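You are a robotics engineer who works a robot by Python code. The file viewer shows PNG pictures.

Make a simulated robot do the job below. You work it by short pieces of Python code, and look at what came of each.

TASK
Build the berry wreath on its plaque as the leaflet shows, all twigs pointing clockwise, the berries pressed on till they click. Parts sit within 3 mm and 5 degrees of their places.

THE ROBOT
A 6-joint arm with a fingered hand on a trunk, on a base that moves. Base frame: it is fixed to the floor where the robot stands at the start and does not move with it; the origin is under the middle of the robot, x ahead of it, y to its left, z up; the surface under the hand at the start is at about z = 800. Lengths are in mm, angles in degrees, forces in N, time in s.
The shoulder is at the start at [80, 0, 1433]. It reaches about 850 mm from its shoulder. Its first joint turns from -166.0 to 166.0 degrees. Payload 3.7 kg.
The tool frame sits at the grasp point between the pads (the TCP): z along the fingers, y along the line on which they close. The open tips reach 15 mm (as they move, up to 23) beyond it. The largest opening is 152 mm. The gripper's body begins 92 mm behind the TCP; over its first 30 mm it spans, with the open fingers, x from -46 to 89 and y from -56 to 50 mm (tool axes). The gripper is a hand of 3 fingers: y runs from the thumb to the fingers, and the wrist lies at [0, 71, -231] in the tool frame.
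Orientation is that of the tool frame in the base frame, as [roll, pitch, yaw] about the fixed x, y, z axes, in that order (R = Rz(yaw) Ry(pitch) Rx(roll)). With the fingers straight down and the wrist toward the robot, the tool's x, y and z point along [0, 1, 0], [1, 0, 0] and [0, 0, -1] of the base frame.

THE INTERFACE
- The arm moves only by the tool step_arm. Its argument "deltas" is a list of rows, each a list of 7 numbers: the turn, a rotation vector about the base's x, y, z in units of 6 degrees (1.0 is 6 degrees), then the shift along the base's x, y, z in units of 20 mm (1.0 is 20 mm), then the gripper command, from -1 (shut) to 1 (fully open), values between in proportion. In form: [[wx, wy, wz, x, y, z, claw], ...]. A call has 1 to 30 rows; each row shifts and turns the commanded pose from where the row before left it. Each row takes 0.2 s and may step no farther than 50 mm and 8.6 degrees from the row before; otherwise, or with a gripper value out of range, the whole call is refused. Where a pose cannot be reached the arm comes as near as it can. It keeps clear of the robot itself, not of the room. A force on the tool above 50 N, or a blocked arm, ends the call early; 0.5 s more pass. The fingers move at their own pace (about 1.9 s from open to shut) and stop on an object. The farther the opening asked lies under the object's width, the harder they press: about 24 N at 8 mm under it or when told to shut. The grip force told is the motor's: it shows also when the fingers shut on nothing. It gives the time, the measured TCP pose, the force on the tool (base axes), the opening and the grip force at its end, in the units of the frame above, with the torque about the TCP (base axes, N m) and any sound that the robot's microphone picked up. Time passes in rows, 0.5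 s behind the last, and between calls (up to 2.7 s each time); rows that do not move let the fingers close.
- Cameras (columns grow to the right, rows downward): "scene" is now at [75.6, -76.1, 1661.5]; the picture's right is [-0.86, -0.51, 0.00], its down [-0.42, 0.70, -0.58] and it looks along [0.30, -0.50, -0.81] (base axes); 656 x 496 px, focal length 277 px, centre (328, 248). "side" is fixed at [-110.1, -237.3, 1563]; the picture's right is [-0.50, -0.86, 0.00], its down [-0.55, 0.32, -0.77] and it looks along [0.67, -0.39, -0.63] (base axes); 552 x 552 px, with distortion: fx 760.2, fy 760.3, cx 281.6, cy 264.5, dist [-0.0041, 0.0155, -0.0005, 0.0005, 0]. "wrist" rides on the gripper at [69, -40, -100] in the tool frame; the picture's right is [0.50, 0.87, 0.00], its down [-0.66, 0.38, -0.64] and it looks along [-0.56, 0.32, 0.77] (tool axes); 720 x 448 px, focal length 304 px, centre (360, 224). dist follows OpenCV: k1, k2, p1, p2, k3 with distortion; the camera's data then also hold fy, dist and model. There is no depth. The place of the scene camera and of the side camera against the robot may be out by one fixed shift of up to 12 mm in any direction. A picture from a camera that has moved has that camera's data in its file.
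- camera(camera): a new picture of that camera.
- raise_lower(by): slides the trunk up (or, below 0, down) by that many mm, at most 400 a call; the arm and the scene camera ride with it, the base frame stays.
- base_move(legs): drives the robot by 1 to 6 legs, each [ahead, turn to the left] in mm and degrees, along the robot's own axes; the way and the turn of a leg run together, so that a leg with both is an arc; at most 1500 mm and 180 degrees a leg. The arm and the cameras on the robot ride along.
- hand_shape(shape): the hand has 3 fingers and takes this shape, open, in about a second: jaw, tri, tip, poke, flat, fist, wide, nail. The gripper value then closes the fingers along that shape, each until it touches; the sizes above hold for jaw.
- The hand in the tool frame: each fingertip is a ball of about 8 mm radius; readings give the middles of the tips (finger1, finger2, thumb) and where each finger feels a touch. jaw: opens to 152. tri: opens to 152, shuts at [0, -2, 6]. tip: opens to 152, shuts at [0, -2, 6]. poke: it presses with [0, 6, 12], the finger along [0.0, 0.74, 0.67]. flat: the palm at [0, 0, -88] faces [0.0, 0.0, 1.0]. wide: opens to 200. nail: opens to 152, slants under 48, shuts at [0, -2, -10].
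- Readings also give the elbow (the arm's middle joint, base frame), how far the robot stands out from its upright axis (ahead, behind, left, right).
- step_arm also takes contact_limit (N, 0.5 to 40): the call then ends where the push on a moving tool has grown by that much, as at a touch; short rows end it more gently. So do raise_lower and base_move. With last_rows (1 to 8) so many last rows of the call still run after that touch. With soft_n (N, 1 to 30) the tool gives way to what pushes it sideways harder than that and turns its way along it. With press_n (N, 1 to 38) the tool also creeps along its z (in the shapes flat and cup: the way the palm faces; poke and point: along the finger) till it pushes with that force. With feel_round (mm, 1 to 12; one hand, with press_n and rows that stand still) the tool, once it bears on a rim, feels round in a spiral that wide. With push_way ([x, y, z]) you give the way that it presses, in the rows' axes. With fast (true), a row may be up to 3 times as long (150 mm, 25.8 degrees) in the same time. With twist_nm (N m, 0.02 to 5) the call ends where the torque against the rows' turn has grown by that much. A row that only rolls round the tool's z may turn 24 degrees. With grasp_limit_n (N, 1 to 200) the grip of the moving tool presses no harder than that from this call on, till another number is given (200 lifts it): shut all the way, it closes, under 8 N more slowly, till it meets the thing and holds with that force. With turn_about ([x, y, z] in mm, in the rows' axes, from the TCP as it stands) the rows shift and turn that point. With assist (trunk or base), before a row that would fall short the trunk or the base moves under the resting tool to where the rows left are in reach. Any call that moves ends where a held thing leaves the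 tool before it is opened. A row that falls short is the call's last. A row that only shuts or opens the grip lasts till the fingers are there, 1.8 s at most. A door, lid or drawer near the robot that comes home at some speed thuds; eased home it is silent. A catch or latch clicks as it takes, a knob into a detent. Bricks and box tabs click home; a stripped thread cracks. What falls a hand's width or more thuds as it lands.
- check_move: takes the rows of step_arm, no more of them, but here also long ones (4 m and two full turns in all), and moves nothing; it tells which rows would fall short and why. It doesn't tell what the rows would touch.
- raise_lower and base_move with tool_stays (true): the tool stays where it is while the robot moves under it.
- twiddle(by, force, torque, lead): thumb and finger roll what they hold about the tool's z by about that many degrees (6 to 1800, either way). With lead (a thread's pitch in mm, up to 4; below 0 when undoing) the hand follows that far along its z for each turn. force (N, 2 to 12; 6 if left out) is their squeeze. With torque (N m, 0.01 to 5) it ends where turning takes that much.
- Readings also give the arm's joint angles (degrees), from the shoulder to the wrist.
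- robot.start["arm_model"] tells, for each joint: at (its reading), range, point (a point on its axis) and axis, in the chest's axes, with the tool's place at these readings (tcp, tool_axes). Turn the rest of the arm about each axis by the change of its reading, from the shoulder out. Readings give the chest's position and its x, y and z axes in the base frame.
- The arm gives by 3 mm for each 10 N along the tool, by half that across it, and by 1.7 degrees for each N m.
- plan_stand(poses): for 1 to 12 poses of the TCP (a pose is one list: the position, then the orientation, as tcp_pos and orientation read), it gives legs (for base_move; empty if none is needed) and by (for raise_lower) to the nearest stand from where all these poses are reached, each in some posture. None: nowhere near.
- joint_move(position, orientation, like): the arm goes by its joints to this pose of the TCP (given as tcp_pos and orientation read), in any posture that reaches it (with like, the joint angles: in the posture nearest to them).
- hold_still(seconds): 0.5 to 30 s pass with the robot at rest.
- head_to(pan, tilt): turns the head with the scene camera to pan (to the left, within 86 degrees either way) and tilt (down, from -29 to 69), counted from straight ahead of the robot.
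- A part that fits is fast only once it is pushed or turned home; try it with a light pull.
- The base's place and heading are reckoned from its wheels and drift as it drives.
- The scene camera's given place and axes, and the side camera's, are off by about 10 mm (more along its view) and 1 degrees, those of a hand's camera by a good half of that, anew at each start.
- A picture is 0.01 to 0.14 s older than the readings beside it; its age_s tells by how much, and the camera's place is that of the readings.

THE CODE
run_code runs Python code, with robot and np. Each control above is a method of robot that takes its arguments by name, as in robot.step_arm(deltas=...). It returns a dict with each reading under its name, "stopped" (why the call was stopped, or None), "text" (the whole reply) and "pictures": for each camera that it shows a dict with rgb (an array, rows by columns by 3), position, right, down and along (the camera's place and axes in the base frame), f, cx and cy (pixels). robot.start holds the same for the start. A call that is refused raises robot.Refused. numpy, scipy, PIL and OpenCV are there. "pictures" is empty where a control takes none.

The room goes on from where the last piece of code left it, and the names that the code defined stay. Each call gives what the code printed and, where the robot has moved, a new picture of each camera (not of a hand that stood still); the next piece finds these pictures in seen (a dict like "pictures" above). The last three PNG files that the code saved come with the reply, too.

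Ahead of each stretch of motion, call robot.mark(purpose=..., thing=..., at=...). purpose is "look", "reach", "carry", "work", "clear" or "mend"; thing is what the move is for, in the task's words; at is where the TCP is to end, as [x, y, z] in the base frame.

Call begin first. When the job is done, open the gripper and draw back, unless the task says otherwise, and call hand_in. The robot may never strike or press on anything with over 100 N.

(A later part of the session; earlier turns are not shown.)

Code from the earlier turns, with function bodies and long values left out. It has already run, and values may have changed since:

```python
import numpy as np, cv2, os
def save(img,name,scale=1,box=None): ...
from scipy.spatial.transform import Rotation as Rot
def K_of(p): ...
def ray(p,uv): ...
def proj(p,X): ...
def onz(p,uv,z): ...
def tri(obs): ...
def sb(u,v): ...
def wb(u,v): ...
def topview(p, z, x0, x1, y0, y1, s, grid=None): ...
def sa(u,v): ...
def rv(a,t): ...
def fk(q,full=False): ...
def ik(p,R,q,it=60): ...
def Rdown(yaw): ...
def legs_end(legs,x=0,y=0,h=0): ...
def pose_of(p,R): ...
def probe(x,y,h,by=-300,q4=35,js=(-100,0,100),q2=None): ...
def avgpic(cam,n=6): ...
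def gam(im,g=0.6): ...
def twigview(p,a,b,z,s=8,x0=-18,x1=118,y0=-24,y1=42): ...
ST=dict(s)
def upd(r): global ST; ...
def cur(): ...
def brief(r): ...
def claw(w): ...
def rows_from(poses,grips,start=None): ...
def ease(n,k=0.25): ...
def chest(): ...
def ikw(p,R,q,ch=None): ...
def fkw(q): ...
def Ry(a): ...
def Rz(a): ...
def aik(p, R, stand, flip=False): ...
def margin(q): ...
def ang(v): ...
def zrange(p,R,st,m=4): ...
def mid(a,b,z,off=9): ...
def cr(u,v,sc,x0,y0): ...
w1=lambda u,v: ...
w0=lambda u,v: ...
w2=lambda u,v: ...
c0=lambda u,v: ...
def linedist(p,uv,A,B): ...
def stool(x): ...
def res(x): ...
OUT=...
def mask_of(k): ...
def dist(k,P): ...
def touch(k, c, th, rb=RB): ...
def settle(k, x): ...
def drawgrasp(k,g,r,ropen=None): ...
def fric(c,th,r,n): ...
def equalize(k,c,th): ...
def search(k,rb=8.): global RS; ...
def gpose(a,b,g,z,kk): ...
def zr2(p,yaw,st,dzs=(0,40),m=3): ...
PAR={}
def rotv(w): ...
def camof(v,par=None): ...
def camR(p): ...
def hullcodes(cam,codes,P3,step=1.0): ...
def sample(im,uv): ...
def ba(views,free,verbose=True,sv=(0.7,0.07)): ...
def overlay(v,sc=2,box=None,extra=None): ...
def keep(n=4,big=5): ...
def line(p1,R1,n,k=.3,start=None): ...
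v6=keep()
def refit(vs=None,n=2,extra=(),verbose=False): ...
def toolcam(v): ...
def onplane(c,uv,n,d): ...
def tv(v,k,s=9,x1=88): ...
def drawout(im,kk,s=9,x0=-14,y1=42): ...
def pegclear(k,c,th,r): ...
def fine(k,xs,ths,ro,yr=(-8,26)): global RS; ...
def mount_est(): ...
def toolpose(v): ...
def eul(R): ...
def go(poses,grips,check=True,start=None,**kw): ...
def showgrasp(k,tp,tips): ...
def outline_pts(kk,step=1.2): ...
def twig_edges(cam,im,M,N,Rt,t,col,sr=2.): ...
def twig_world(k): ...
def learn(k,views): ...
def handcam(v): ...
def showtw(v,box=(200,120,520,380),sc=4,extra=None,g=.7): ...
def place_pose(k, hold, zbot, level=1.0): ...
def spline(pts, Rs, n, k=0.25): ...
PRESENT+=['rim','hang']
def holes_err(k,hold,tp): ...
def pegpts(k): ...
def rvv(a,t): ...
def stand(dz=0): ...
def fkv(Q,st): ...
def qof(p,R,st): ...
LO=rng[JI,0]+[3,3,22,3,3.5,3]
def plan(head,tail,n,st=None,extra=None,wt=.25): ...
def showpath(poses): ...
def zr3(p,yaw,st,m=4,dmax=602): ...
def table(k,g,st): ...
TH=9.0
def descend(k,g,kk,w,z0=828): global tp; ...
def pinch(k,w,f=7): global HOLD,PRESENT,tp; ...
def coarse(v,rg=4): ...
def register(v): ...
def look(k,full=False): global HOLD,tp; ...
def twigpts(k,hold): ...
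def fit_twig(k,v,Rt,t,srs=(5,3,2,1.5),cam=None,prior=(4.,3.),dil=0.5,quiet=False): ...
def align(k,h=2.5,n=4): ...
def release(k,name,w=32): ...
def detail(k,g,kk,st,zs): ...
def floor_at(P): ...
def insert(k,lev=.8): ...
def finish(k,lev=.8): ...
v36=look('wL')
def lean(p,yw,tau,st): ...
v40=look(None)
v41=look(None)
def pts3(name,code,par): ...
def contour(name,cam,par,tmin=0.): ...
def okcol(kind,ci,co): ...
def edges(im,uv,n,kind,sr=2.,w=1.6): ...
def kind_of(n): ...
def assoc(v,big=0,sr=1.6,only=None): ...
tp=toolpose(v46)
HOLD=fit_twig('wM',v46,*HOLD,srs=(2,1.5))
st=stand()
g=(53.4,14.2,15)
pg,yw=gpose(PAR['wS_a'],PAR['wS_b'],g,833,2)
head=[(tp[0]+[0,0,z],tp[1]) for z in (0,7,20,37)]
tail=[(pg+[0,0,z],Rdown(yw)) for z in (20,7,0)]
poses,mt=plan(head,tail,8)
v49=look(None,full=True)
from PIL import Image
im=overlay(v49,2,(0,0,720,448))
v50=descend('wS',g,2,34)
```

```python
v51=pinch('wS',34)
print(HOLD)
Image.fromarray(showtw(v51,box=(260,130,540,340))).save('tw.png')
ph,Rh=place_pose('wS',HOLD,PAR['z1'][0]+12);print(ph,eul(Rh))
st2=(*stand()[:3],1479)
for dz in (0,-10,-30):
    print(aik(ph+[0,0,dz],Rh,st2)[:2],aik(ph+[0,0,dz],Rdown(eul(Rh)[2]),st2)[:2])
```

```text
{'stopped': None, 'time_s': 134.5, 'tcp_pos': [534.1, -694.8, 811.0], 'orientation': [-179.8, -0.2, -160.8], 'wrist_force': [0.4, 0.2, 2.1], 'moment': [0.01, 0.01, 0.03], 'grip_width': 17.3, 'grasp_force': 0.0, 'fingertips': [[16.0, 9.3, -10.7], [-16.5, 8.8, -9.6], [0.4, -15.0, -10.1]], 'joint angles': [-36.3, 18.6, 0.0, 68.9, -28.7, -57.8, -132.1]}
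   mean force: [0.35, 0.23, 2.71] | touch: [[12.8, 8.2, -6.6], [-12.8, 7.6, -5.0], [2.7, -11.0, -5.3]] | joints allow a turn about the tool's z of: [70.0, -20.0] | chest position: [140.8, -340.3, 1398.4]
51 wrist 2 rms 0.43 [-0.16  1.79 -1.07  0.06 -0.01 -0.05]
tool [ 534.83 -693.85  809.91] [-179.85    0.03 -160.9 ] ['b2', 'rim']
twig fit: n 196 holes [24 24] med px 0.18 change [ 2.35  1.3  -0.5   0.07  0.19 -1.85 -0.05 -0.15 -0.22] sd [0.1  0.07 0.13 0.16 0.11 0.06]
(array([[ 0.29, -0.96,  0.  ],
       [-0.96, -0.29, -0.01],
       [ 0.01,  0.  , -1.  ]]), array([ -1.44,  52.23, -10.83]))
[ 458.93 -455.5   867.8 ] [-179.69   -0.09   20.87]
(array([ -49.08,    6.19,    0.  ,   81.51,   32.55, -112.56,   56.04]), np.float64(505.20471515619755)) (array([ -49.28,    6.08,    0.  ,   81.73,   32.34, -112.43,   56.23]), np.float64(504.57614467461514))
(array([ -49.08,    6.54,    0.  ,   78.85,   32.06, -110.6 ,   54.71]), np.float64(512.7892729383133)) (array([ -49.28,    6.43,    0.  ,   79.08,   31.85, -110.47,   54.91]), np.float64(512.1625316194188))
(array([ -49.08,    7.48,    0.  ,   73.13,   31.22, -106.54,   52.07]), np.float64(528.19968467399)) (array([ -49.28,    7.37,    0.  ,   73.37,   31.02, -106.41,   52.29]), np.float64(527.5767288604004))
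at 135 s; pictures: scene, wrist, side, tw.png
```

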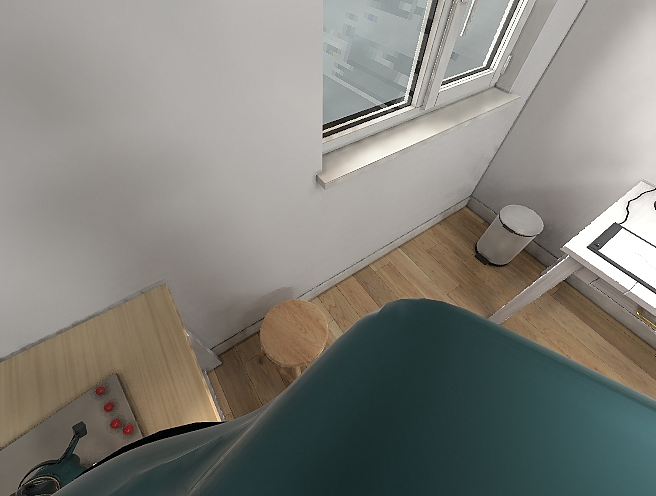

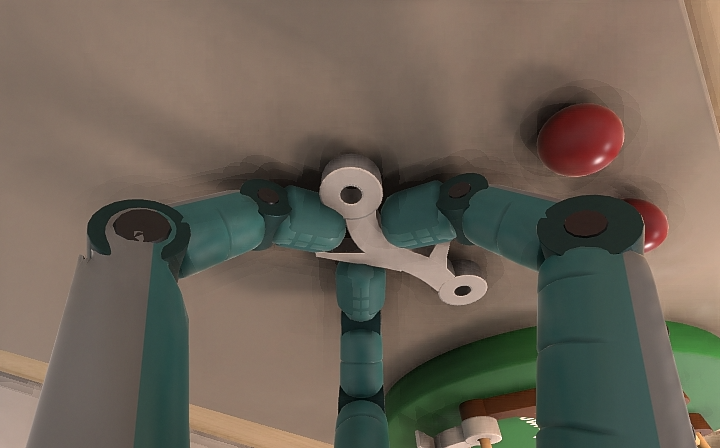

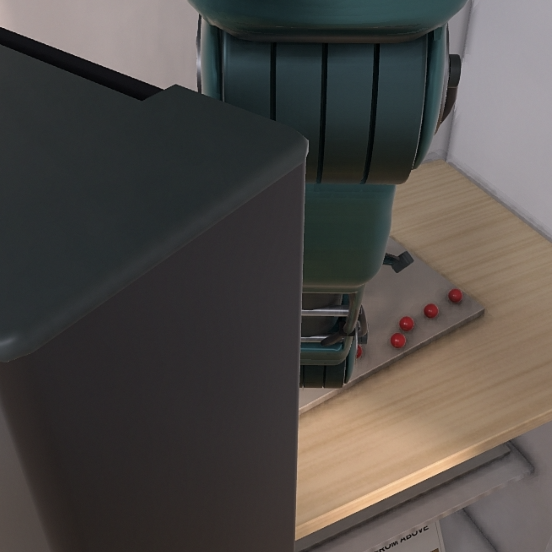

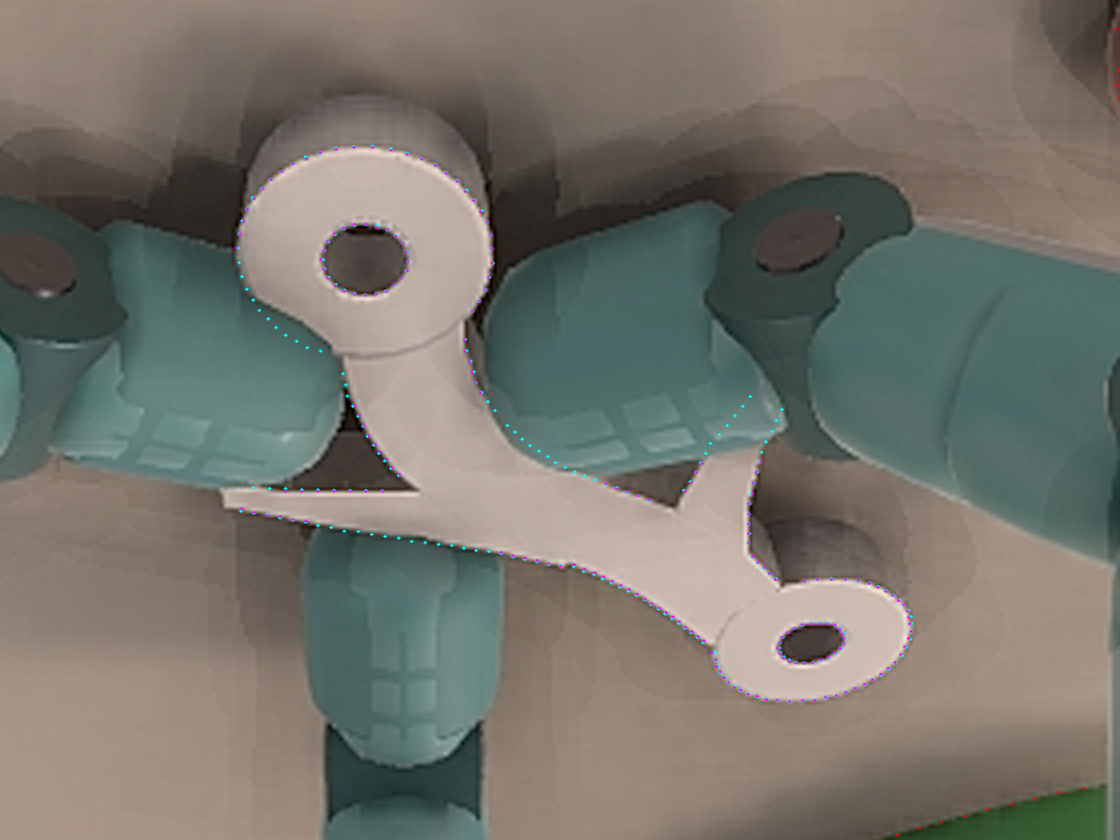

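```python
print(ST.get('text'))
c=robot.camera(camera='wrist');print(c.get('text'))
```

```text
time_s: 134.5
tcp_pos: [534.1, -694.8, 811.0]
orientation: [-179.8, -0.2, -160.8]
wrist_force: [0.4, 0.2, 2.1]
mean force: [0.35, 0.23, 2.71]
moment: [0.01, 0.01, 0.03]
grip_width: 17.3
grasp_force: 0.0
shape: nail
fingertips: [[16.0, 9.3, -10.7], [-16.5, 8.8, -9.6], [0.4, -15.0, -10.1]]
touch: [[12.8, 8.2, -6.6], [-12.8, 7.6, -5.0], [2.7, -11.0, -5.3]]
joint angles: [-36.3, 18.6, 0.0, 68.9, -28.7, -57.8, -132.1]
elbow: [292.9, -489.0, 1085.7]
joints allow a turn about the tool's z of: [70.0, -20.0]
trunk travel left (down, up): [-761.0, 79.0]
robot x, y, heading: [144.1, -342.8, -68.1]
stands out: [547.0, 268.0, 305.0, 304.0]
chest position: [140.8, -340.3, 1398.4]
chest axes: [[0.3719, -0.9283, 0.0004], [0.9283, 0.3719, 0.0001], [-0.0003, 0.0003, 1.0]]
head pan, tilt: [-59.0, 54.4]
taken
at 135 s; pictures: none, as the robot has not moved
```

```python
r=upd(robot.step_arm(deltas=[[0,0,0,0,0,0,-1]],grasp_limit_n=7));brief(r)
v52=look('wS')
```

```text
{'stopped': None, 'time_s': 135.2, 'tcp_pos': [533.9, -694.6, 809.1], 'orientation': [-179.9, -0.2, -160.8], 'wrist_force': [-0.3, -1.0, 3.8], 'moment': [0.03, 0.05, 0.03], 'grip_width': 16.8, 'grasp_force': 7.4, 'fingertips': [[17.0, 9.1, -10.4], [-15.2, 9.8, -10.1], [-0.1, -13.4, -10.9]], 'joint angles': [-36.3, 18.6, 0.0, 68.8, -28.7, -57.7, -132.1]}
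   mean force: [-0.03, -0.65, 2.74] | touch: [[10.3, 8.3, -4.9], [-8.5, 8.5, -5.3], [5.3, -6.6, -5.4]] | joints allow a turn about the tool's z of: [70.0, -20.0] | chest position: [140.9, -340.6, 1398.4]
52 wrist 2 rms 0.43 [-0.53 -0.68  0.22  0.05  0.01 -0.05]
tool [ 534.59 -693.82  808.98] [-179.94   -0.03 -160.89] ['b2', 'rim']
twig fit: n 181 holes [24 24] med px 0.14 change [ 0.11  0.11  0.85 -0.02 -0.15 -2.86  0.   -0.1  -0.17] sd [0.11 0.07 0.14 0.21 0.11 0.05]
hole-peg (dx,dy,height over tip) [  44.47 -138.75  -45.83] [  48.77 -276.62  -45.95] tilt [-0.05  0.1 ]
at 135 s; pictures: scene, wrist, side
```

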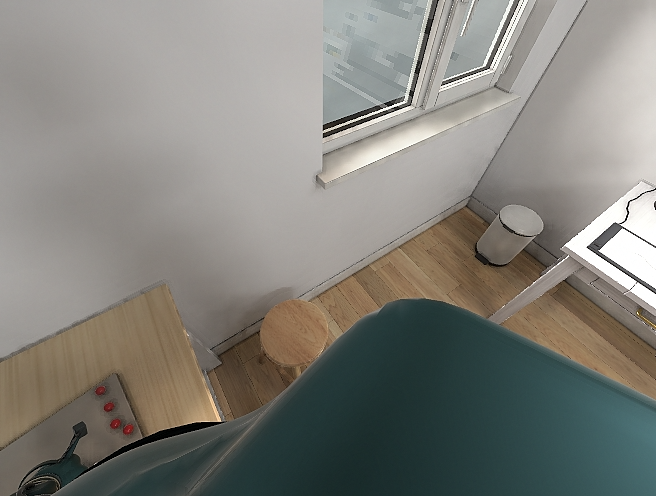

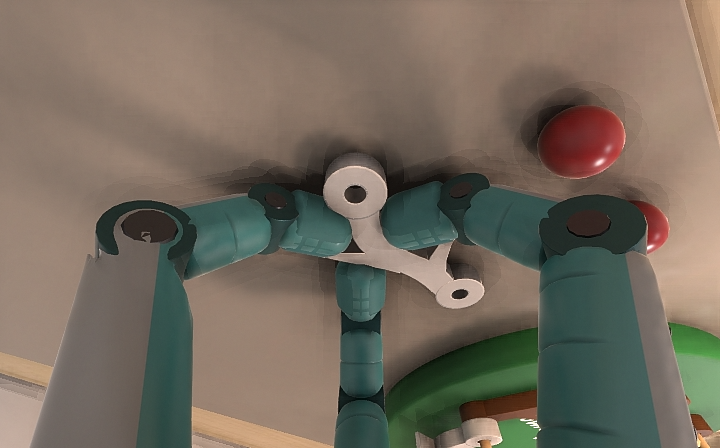

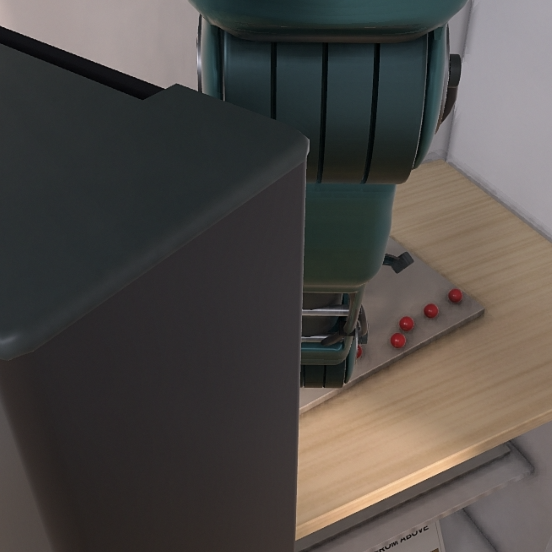

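```python
ph,Rh=place_pose('wS',HOLD,PAR['z1'][0]+10);print(ph,eul(Rh))
robot.mark(purpose='carry',thing='small white twig',at=[float(ph[0]),float(ph[1]),838])
r=upd(robot.raise_lower(by=79));brief(r)
v53=look('wS')
ph,Rh=place_pose('wS',HOLD,PAR['z1'][0]+10);print(ph,eul(Rh))
for dz in (0,-10,-30):
    print(aik(ph+[0,0,dz],Rh,stand())[:2])
```

```text
[ 458.29 -455.98  864.91] [-179.83   -0.02   23.73]
{'stopped': None, 'time_s': 136.8, 'tcp_pos': [534.2, -693.6, 886.8], 'orientation': [-179.9, 0.0, -161.0], 'wrist_force': [0.1, 0.2, 0.0], 'moment': [0.0, 0.03, 0.0], 'grip_width': 16.7, 'grasp_force': 6.5, 'fingertips': [[16.0, 8.7, -10.1], [-15.2, 9.8, -10.1], [-0.1, -13.4, -10.9]], 'joint angles': [-36.3, 18.7, 0.0, 68.1, -28.9, -57.2, -131.6]}
   touch: [[10.5, 7.3, -6.4], [-7.6, 9.1, -5.3], [4.7, -6.9, -6.0]] | chest position: [139.9, -340.6, 1480.3]
53 wrist 4 rms 0.40 [-0.5   1.05 -0.71 -0.   -0.02 -0.07]
tool [ 534.69 -694.02  887.  ] [-179.91   -0.13 -160.83] ['pC', 'b1', 'b2', 'rim']
twig fit: n 178 holes [24 24] med px 0.19 change [ 0.16 -0.16 -0.04  0.28 -0.4  -0.33 -0.01  0.1  -0.3 ] sd [0.15 0.08 0.18 0.24 0.15 0.07]
hole-peg (dx,dy,height over tip) [  44.62 -139.13   31.84] [  48.59 -277.     32.27] tilt [ 0.15 -0.36]
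[ 458.12 -456.27  864.81] [179.7   -0.15  24.06]
(array([ -49.74,    6.56,    0.  ,   80.26,   30.83, -112.74,   52.98]), np.float64(508.8125887790369))
(array([ -49.74,    6.94,    0.  ,   77.55,   30.36, -110.74,   51.7 ]), np.float64(516.4126778303076))
(array([ -49.74,    7.96,    0.  ,   71.71,   29.54, -106.56,   49.16]), np.float64(531.8511638339779))
at 137 s; pictures: scene, wrist, side
```

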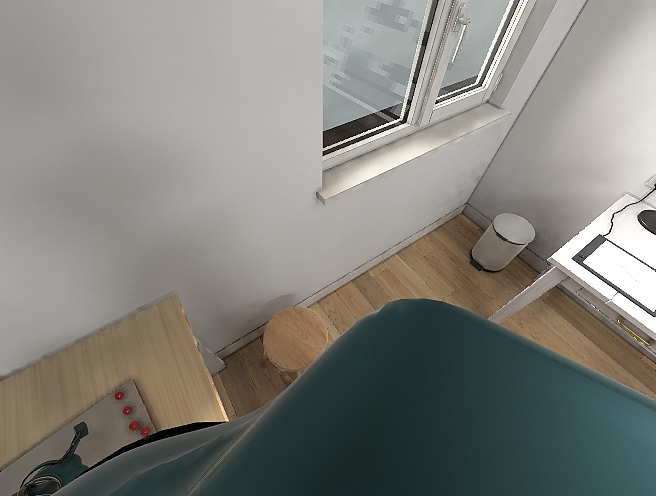

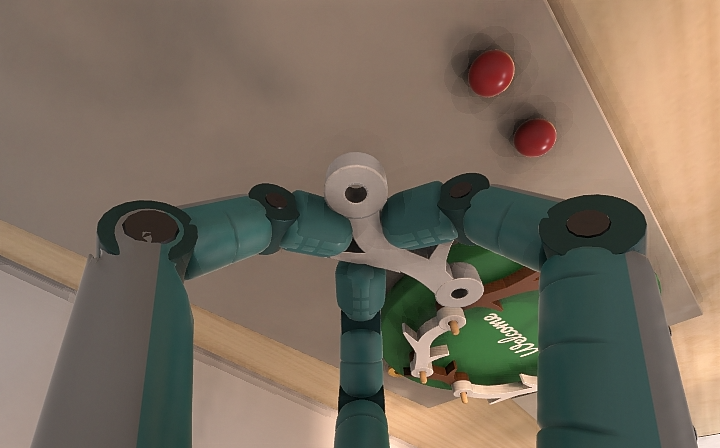

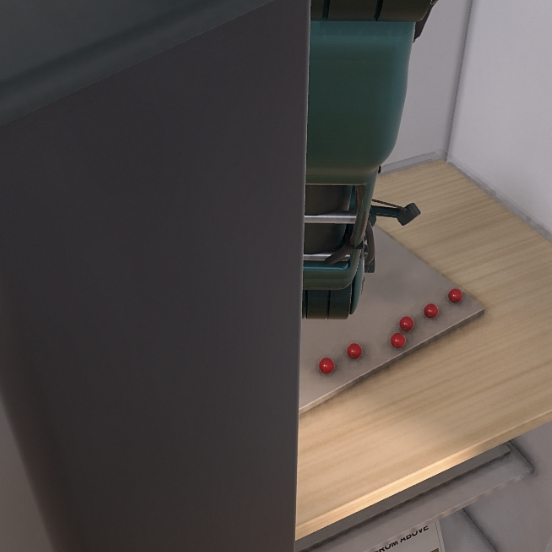

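```python
st=stand()
ph,Rh=place_pose('wS',HOLD,PAR['z1'][0]+11);yh=eul(Rh)[2]
for tau in (-4,-2,0,2,4): print(tau,aik(ph,lean(ph,yh,tau,st),st)[:2])
LO[4]=-113
tail=[(ph+[0,0,6],lean(ph,yh,2.5,st)),(ph+[0,0,2],lean(ph,yh,1.5,st)),(ph,lean(ph,yh,1,st))]
try:
    poses,mt=plan([tp,tp],tail,22,extra=twigpts('wS',HOLD));showpath(poses)
except Exception as e: print(e)
```

```text
-4 (array([ -50.13,    9.73,    0.  ,   75.49,   31.05, -114.8 ,   54.87]), np.float64(521.9968488791361))
-2 (array([ -49.9 ,    8.23,    0.  ,   77.89,   31.03, -114.02,   54.03]), np.float64(515.4665528213073))
0 (array([ -49.66,    6.76,    0.  ,   80.14,   31.  , -113.13,   53.11]), np.float64(509.15774104250954))
2 (array([ -49.4 ,    5.31,    0.  ,   82.24,   30.97, -112.14,   52.13]), np.float64(503.08657344763077))
4 (array([ -49.14,    3.89,    0.  ,   84.2 ,   30.95, -111.06,   51.08]), np.float64(497.26928297235276))
rows 26 max turn 9.8 step 12.9 tilt 20.6 length 259 q min [ -49.53    2.83   67.59  -32.23 -113.09 -131.37] max [-36.38  18.85  90.38  31.24 -56.95  52.62] clear -0.3 ymax -375 xmax 590 elbow 1141
    [ 535. -694.  887.] [-180.   -0. -161.]
    [ 531. -682.  887.] [ 178.    1. -170.]
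    [ 526. -662.  886.] [175.   3. 175.]
    [ 520. -640.  885.] [172.   4. 157.]
    [ 514. -618.  884.] [169.   4. 138.]
    [ 508. -595.  883.] [166.   4. 118.]
    [ 503. -572.  883.] [163.   3. 100.]
    [ 498. -549.  883.] [161.   1.  82.]
    [ 492. -526.  884.] [160.  -3.  65.]
    [ 483. -502.  882.] [164.  -7.  49.]
    [ 472. -480.  879.] [170.  -7.  35.]
    [ 461. -461.  875.] [177.  -4.  26.]
    [ 458. -456.  868.] [179.  -1.  24.]
    [ 458. -456.  866.] [179.  -1.  24.]
at 137 s; pictures: none, as the robot has not moved
```

```python
poses,mt=plan([tp,tp],tail,27,extra=twigpts('wS',HOLD))
poses=poses[1:];print(len(poses),mt)
r=go(poses,-1,start=tp,**({'fast':True} if mt>8.5 else {}))
v54=look('wS')
Image.fromarray(showtw(v54,box=(260,130,560,360),extra=pegpts('wS'))).save('tw.png')
```

```text
rows 31 max turn 7.8 step 11.0 tilt 20.4 length 259 q min [ -49.53    3.22   67.59  -34.23 -113.07 -131.37] max [-36.38  18.88  89.85  31.24 -56.95  52.62] clear -0.2 ymax -375 xmax 592 elbow 1142
30 7.776304002225928
{'stopped': None, 'time_s': 143.2, 'tcp_pos': [458.1, -456.0, 864.9], 'orientation': [179.5, -1.0, 24.1], 'wrist_force': [-1.1, 0.3, -0.8], 'moment': [-0.01, 0.01, 0.01], 'grip_width': 15.4, 'grasp_force': 6.6, 'fingertips': [[16.0, 8.7, -10.1], [-15.3, 9.0, -10.4], [0.4, -12.8, -9.9]], 'joint angles': [-49.4, 5.8, 0.0, 81.8, 31.1, -113.0, 52.6]}
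   touch: [[9.9, 8.0, -5.5], [-8.0, 8.6, -5.0], [4.0, -6.7, -7.0]] | joints allow a turn about the tool's z of: [110.0, 0.0] | chest position: [139.8, -340.5, 1480.3]
54 wrist 6 rms 0.32 [-0.94 -0.16 -0.59 -0.06 -0.07  0.08]
tool [ 457.73 -456.49  866.11] [179.51  -1.06  24.14] ['pD', 'b1', 'b2', 'b3', 'rim', 'txt']
twig fit: n 179 holes [24 24] med px 0.25 change [-0.63  0.86 -1.06 -1.63  1.67  0.09 -0.05 -0.92  0.11] sd [0.16 0.09 0.2  0.3  0.15 0.08]
hole-peg (dx,dy,height over tip) [-0.87 -1.07 11.59] [-1.01 -1.16  9.74] tilt [-2.54  1.54]
at 143 s; pictures: scene, wrist, side, tw.png
```

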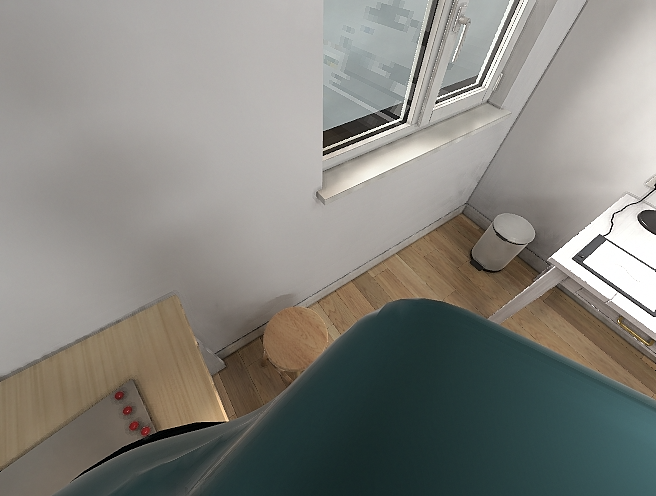

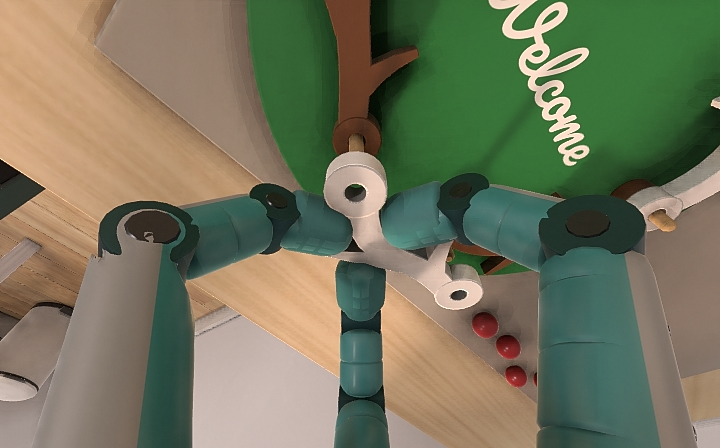

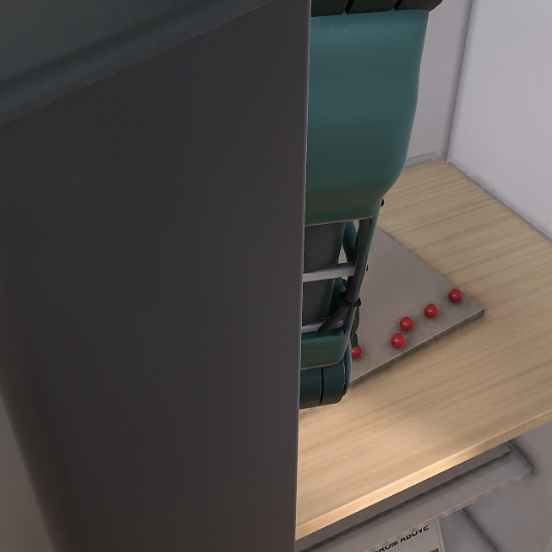

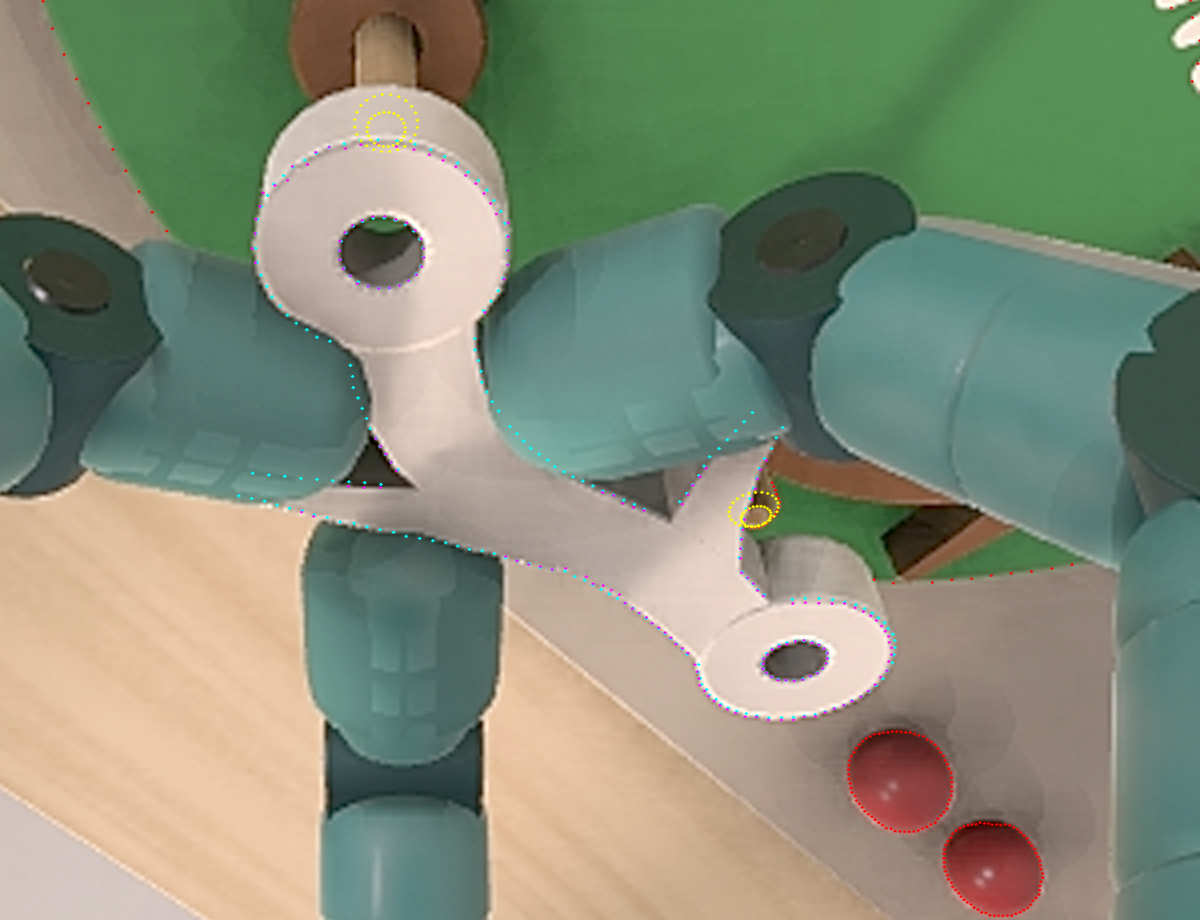

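```python
st=stand()
ph,Rh=place_pose('wS',HOLD,PAR['z1'][0]+1.5);print(ph,eul(Rh))
for lev in (.5,.8,1):
    w=Rot.from_matrix(Rh@tp[1].T).as_rotvec();w[:2]*=lev;R_=rotv(w)@tp[1]
    print(lev,[aik(ph+[0,0,z],R_,st)[0][5].round(1) for z in (7,3,0,-5,-18)])
print(aik(*tp,st)[0])
for i in range(2):
    H2=fit_twig('wS',v54,*HOLD,prior=(8,5),srs=(3,2,1.5));holes_err('wS',H2,tp)
```

```text
[ 458.65 -455.3   858.  ] [-178.18    0.81   23.98]
0.5 [np.float64(-113.1), np.float64(-112.3), np.float64(-111.7), np.float64(-110.7), np.float64(-108.0)]
0.8 [np.float64(-113.6), np.float64(-112.8), np.float64(-112.2), np.float64(-111.2), np.float64(-108.4)]
1 [np.float64(-113.9), np.float64(-113.1), np.float64(-112.5), np.float64(-111.4), np.float64(-108.7)]
[ -49.35    5.92    0.     81.4    31.04 -112.75   52.35]
twig fit: n 179 holes [24 24] med px 0.24 change [ 0.   -0.   -0.   -0.03 -0.   -0.   -0.06 -0.91  0.11] sd [0.16 0.09 0.2  0.31 0.15 0.08]
hole-peg (dx,dy,height over tip) [-0.86 -1.07 11.59] [-1.   -1.16  9.74] tilt [-2.58  1.53]
twig fit: n 179 holes [24 24] med px 0.24 change [ 0.   -0.   -0.   -0.03 -0.   -0.   -0.06 -0.91  0.11] sd [0.16 0.09 0.2  0.31 0.15 0.08]
hole-peg (dx,dy,height over tip) [-0.86 -1.07 11.59] [-1.   -1.16  9.74] tilt [-2.58  1.53]
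at 143 s; pictures: none, as the robot has not moved
```

```python
ph,Rh=place_pose('wS',HOLD,PAR['z1'][0]+3)
w=Rot.from_matrix(Rh@tp[1].T).as_rotvec();w[:2]*=.85;Rh=rotv(w)@tp[1]
a,b=PAR['pD'],PAR['pE'];mid_=HOLD[1]+HOLD[0]@np.array([OUT['S'][0]/2,0,-TH]);ph=np.r_[(a+b)/2,PAR['z1'][0]+3]-Rh@mid_
r=go(line(ph,Rh,3,start=tp),-1,start=tp)
v55=look('wS')
Image.fromarray(showtw(v55,box=(260,130,560,360),extra=pegpts('wS'))).save('tw.png')
```

```text
{'stopped': None, 'time_s': 144.3, 'tcp_pos': [460.7, -455.3, 860.6], 'orientation': [-178.4, 0.7, 24.1], 'wrist_force': [-0.7, 0.6, -0.4], 'moment': [-0.03, 0.0, -0.03], 'grip_width': 15.4, 'grasp_force': 6.7, 'fingertips': [[16.0, 8.7, -10.1], [-15.3, 9.0, -10.4], [0.4, -12.8, -9.9]], 'joint angles': [-49.4, 8.3, 0.0, 76.7, 31.4, -113.0, 52.6]}
   touch: [[10.1, 8.0, -4.9], [-7.6, 9.7, -5.1], [5.3, -7.1, -6.7]] | joints allow a turn about the tool's z of: [110.0, 0.0] | chest position: [139.8, -340.7, 1480.3]
55 wrist 5 rms 0.26 [-0.11 -0.38 -0.31  0.12 -0.03 -0.01]
tool [ 459.23 -455.61  859.98] [-178.42    0.67   24.17] ['b1', 'b2', 'b3', 'rim', 'txt']
twig fit: n 180 holes [24 24] med px 0.22 change [ 0.64 -0.39  0.88  0.24 -0.53 -0.36  0.   -0.3  -0.16] sd [0.13 0.08 0.17 0.26 0.14 0.08]
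hole-peg (dx,dy,height over tip) [0.82 0.46 4.23] [1.03 0.42 4.64] tilt [ 0.03 -0.34]
at 144 s; pictures: scene, wrist, side, tw.png
```

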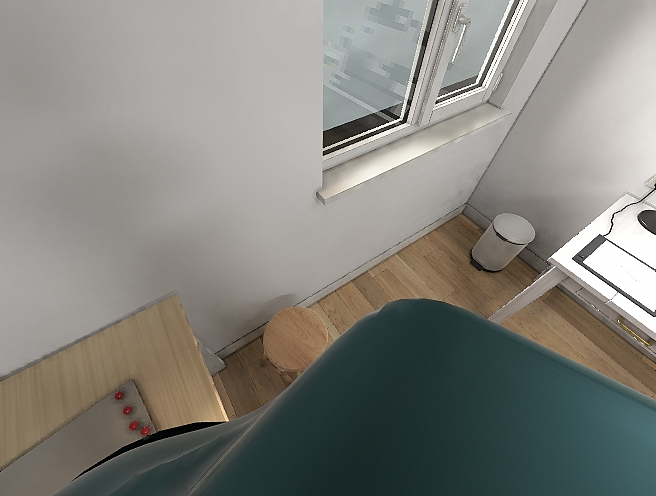

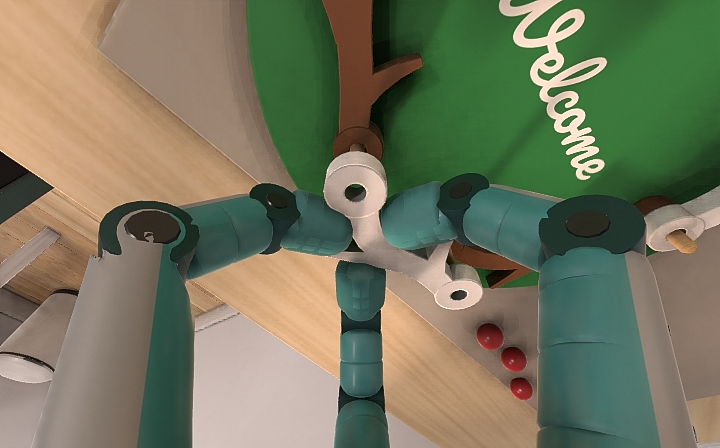

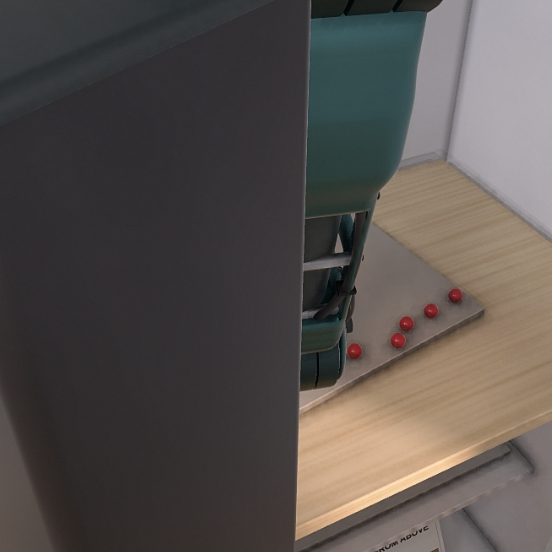

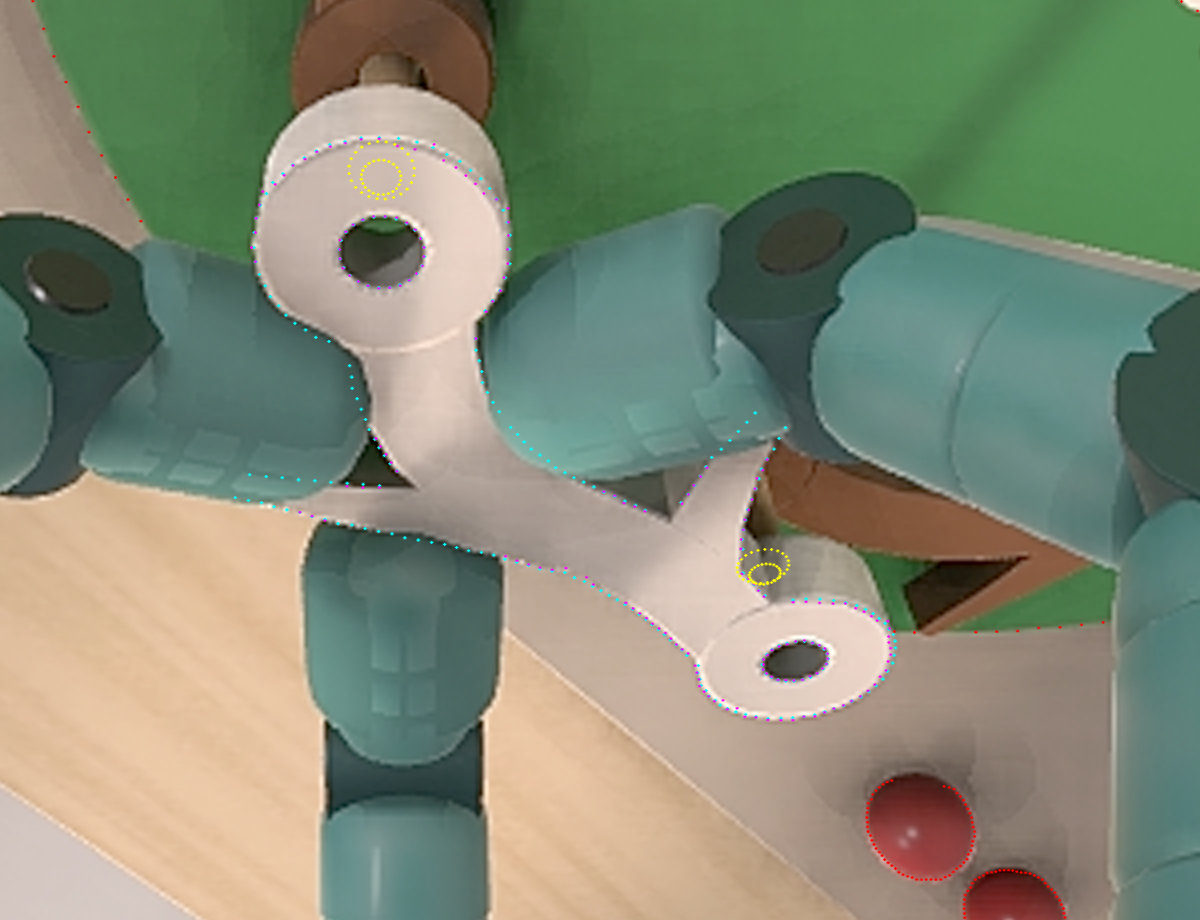

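```python
HOLD=(HOLD[0],(HOLD[1]*.6+H2[1]*.4))
holes_err('wS',HOLD,tp)
v56=insert('wS',lev=.3)
Image.fromarray(showtw(v56,box=(260,130,560,360),extra=pegpts('wS'))).save('tw.png')
```

```text
hole-peg (dx,dy,height over tip) [0.77 0.22 4.02] [0.98 0.18 4.43] tilt [ 0.03 -0.34]
{'stopped': None, 'time_s': 146.5, 'tcp_pos': [458.2, -455.3, 837.9], 'orientation': [-178.4, 0.7, 24.1], 'wrist_force': [1.0, -1.1, -0.2], 'moment': [0.0, 0.04, -0.02], 'grip_width': 16.1, 'grasp_force': 7.4, 'fingertips': [[16.9, 8.9, -10.5], [-15.5, 9.4, -11.4], [0.1, -13.9, -11.2]], 'joint angles': [-49.4, 9.2, 0.0, 70.4, 30.3, -108.5, 49.6]}
   touch: [[10.2, 8.1, -4.5], [-8.4, 9.9, -5.7], [5.5, -6.8, -8.3]] | joints allow a turn about the tool's z of: [110.0, -20.0] | chest position: [139.9, -340.9, 1480.3]
56 wrist 5 rms 0.50 [-0.36 -0.44  0.06 -0.07 -0.03  0.03]
tool [ 458.22 -455.45  837.69] [-178.47    0.69   24.19] ['pD', 'b1', 'b2', 'rim', 'txt']
twig fit: n 164 holes [17 18] med px 0.20 change [ 0.87 -0.37  1.1   0.18  0.68 -0.15  0.05 -0.01 -0.32] sd [0.13 0.07 0.17 0.23 0.16 0.08]
hole-peg (dx,dy,height over tip) [ -0.02   1.14 -16.74] [  0.34   1.11 -17.2 ] tilt [0.21 0.38]
at 146 s; pictures: scene, wrist, side, tw.png
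```

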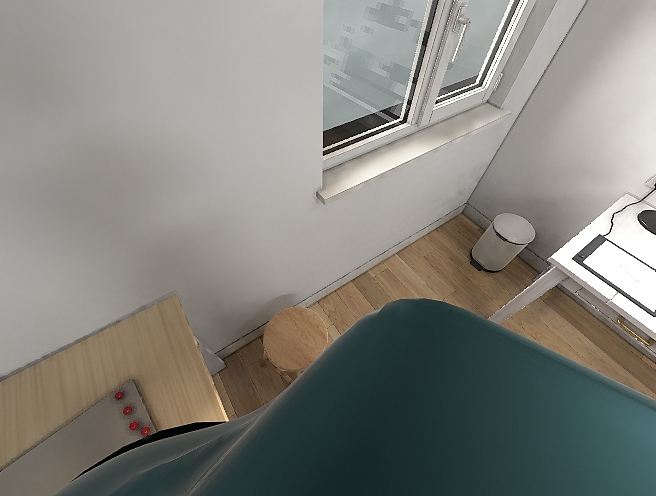

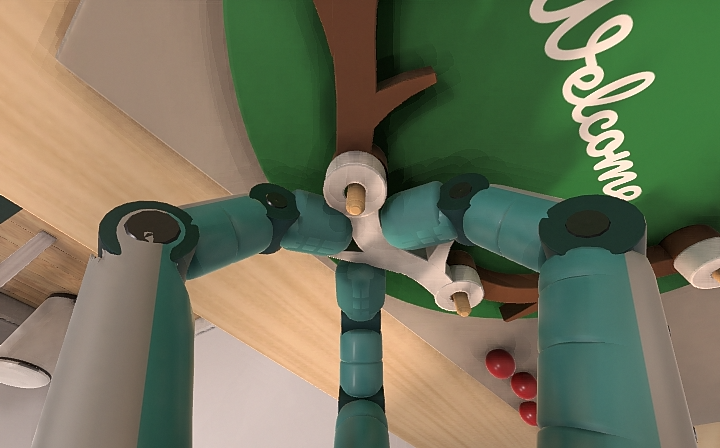

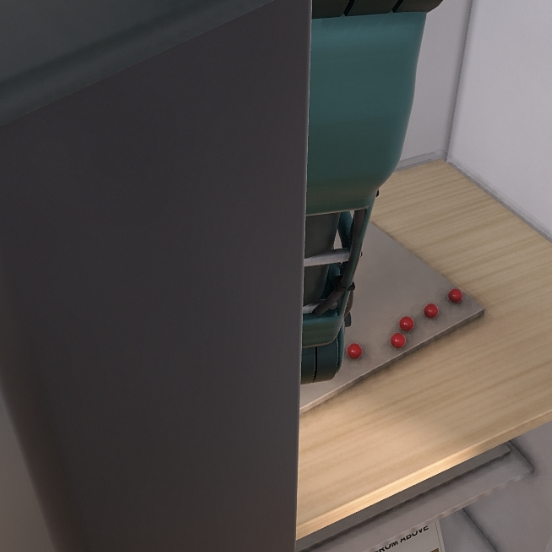

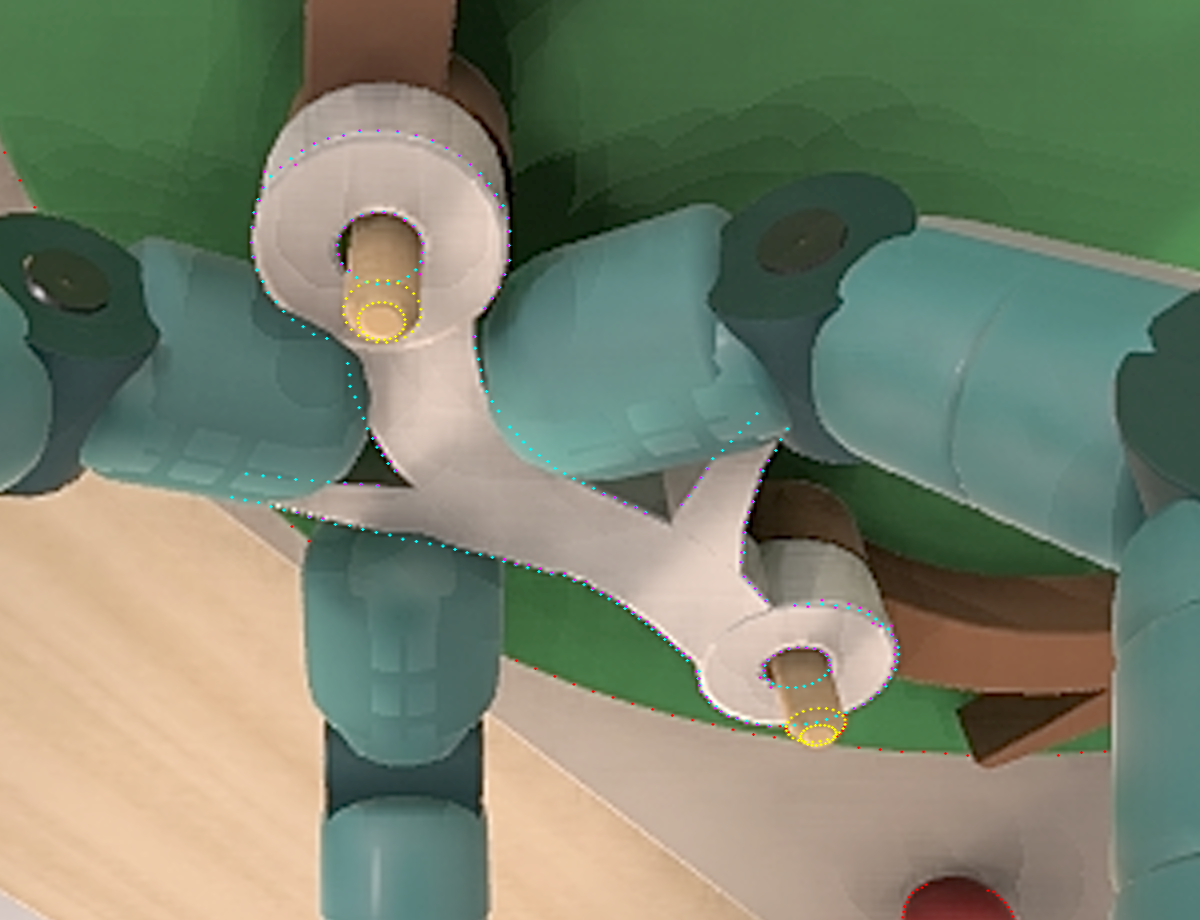

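```python
v57=release('wS','small white twig',34)
Image.fromarray(showtw(v57,box=(260,130,560,360),extra=pegpts('wS'))).save('tw.png')
```

```text
{'stopped': None, 'time_s': 148.4, 'tcp_pos': [459.1, -456.0, 837.1], 'orientation': [-178.4, 0.7, 24.1], 'wrist_force': [1.0, -0.1, -0.7], 'moment': [-0.01, -0.01, 0.0], 'grip_width': 32.7, 'grasp_force': 0.1, 'fingertips': [[21.6, 12.6, -9.8], [-21.8, 13.3, -9.9], [0.5, -25.1, -10.1]], 'joint angles': [-49.4, 9.2, 0.0, 70.6, 30.4, -108.6, 49.7]}
   joints allow a turn about the tool's z of: [110.0, -20.0] | chest position: [139.8, -340.6, 1480.3]
57 wrist 6 rms 0.39 [-0.6  -0.81  0.7   0.06 -0.06  0.08]
tool [ 458.27 -455.38  838.47] [-178.44    0.67   24.17] ['pD', 'b1', 'b2', 'b3', 'rim', 'txt']
twig fit: n 223 holes [17 18] med px 0.21 change [ 1.14 -0.24  0.8  -0.44 -0.28 -0.19 -0.04  0.04 -0.39] sd [0.13 0.08 0.18 0.16 0.15 0.08]
at 148 s; pictures: scene, wrist, side, tw.png
```

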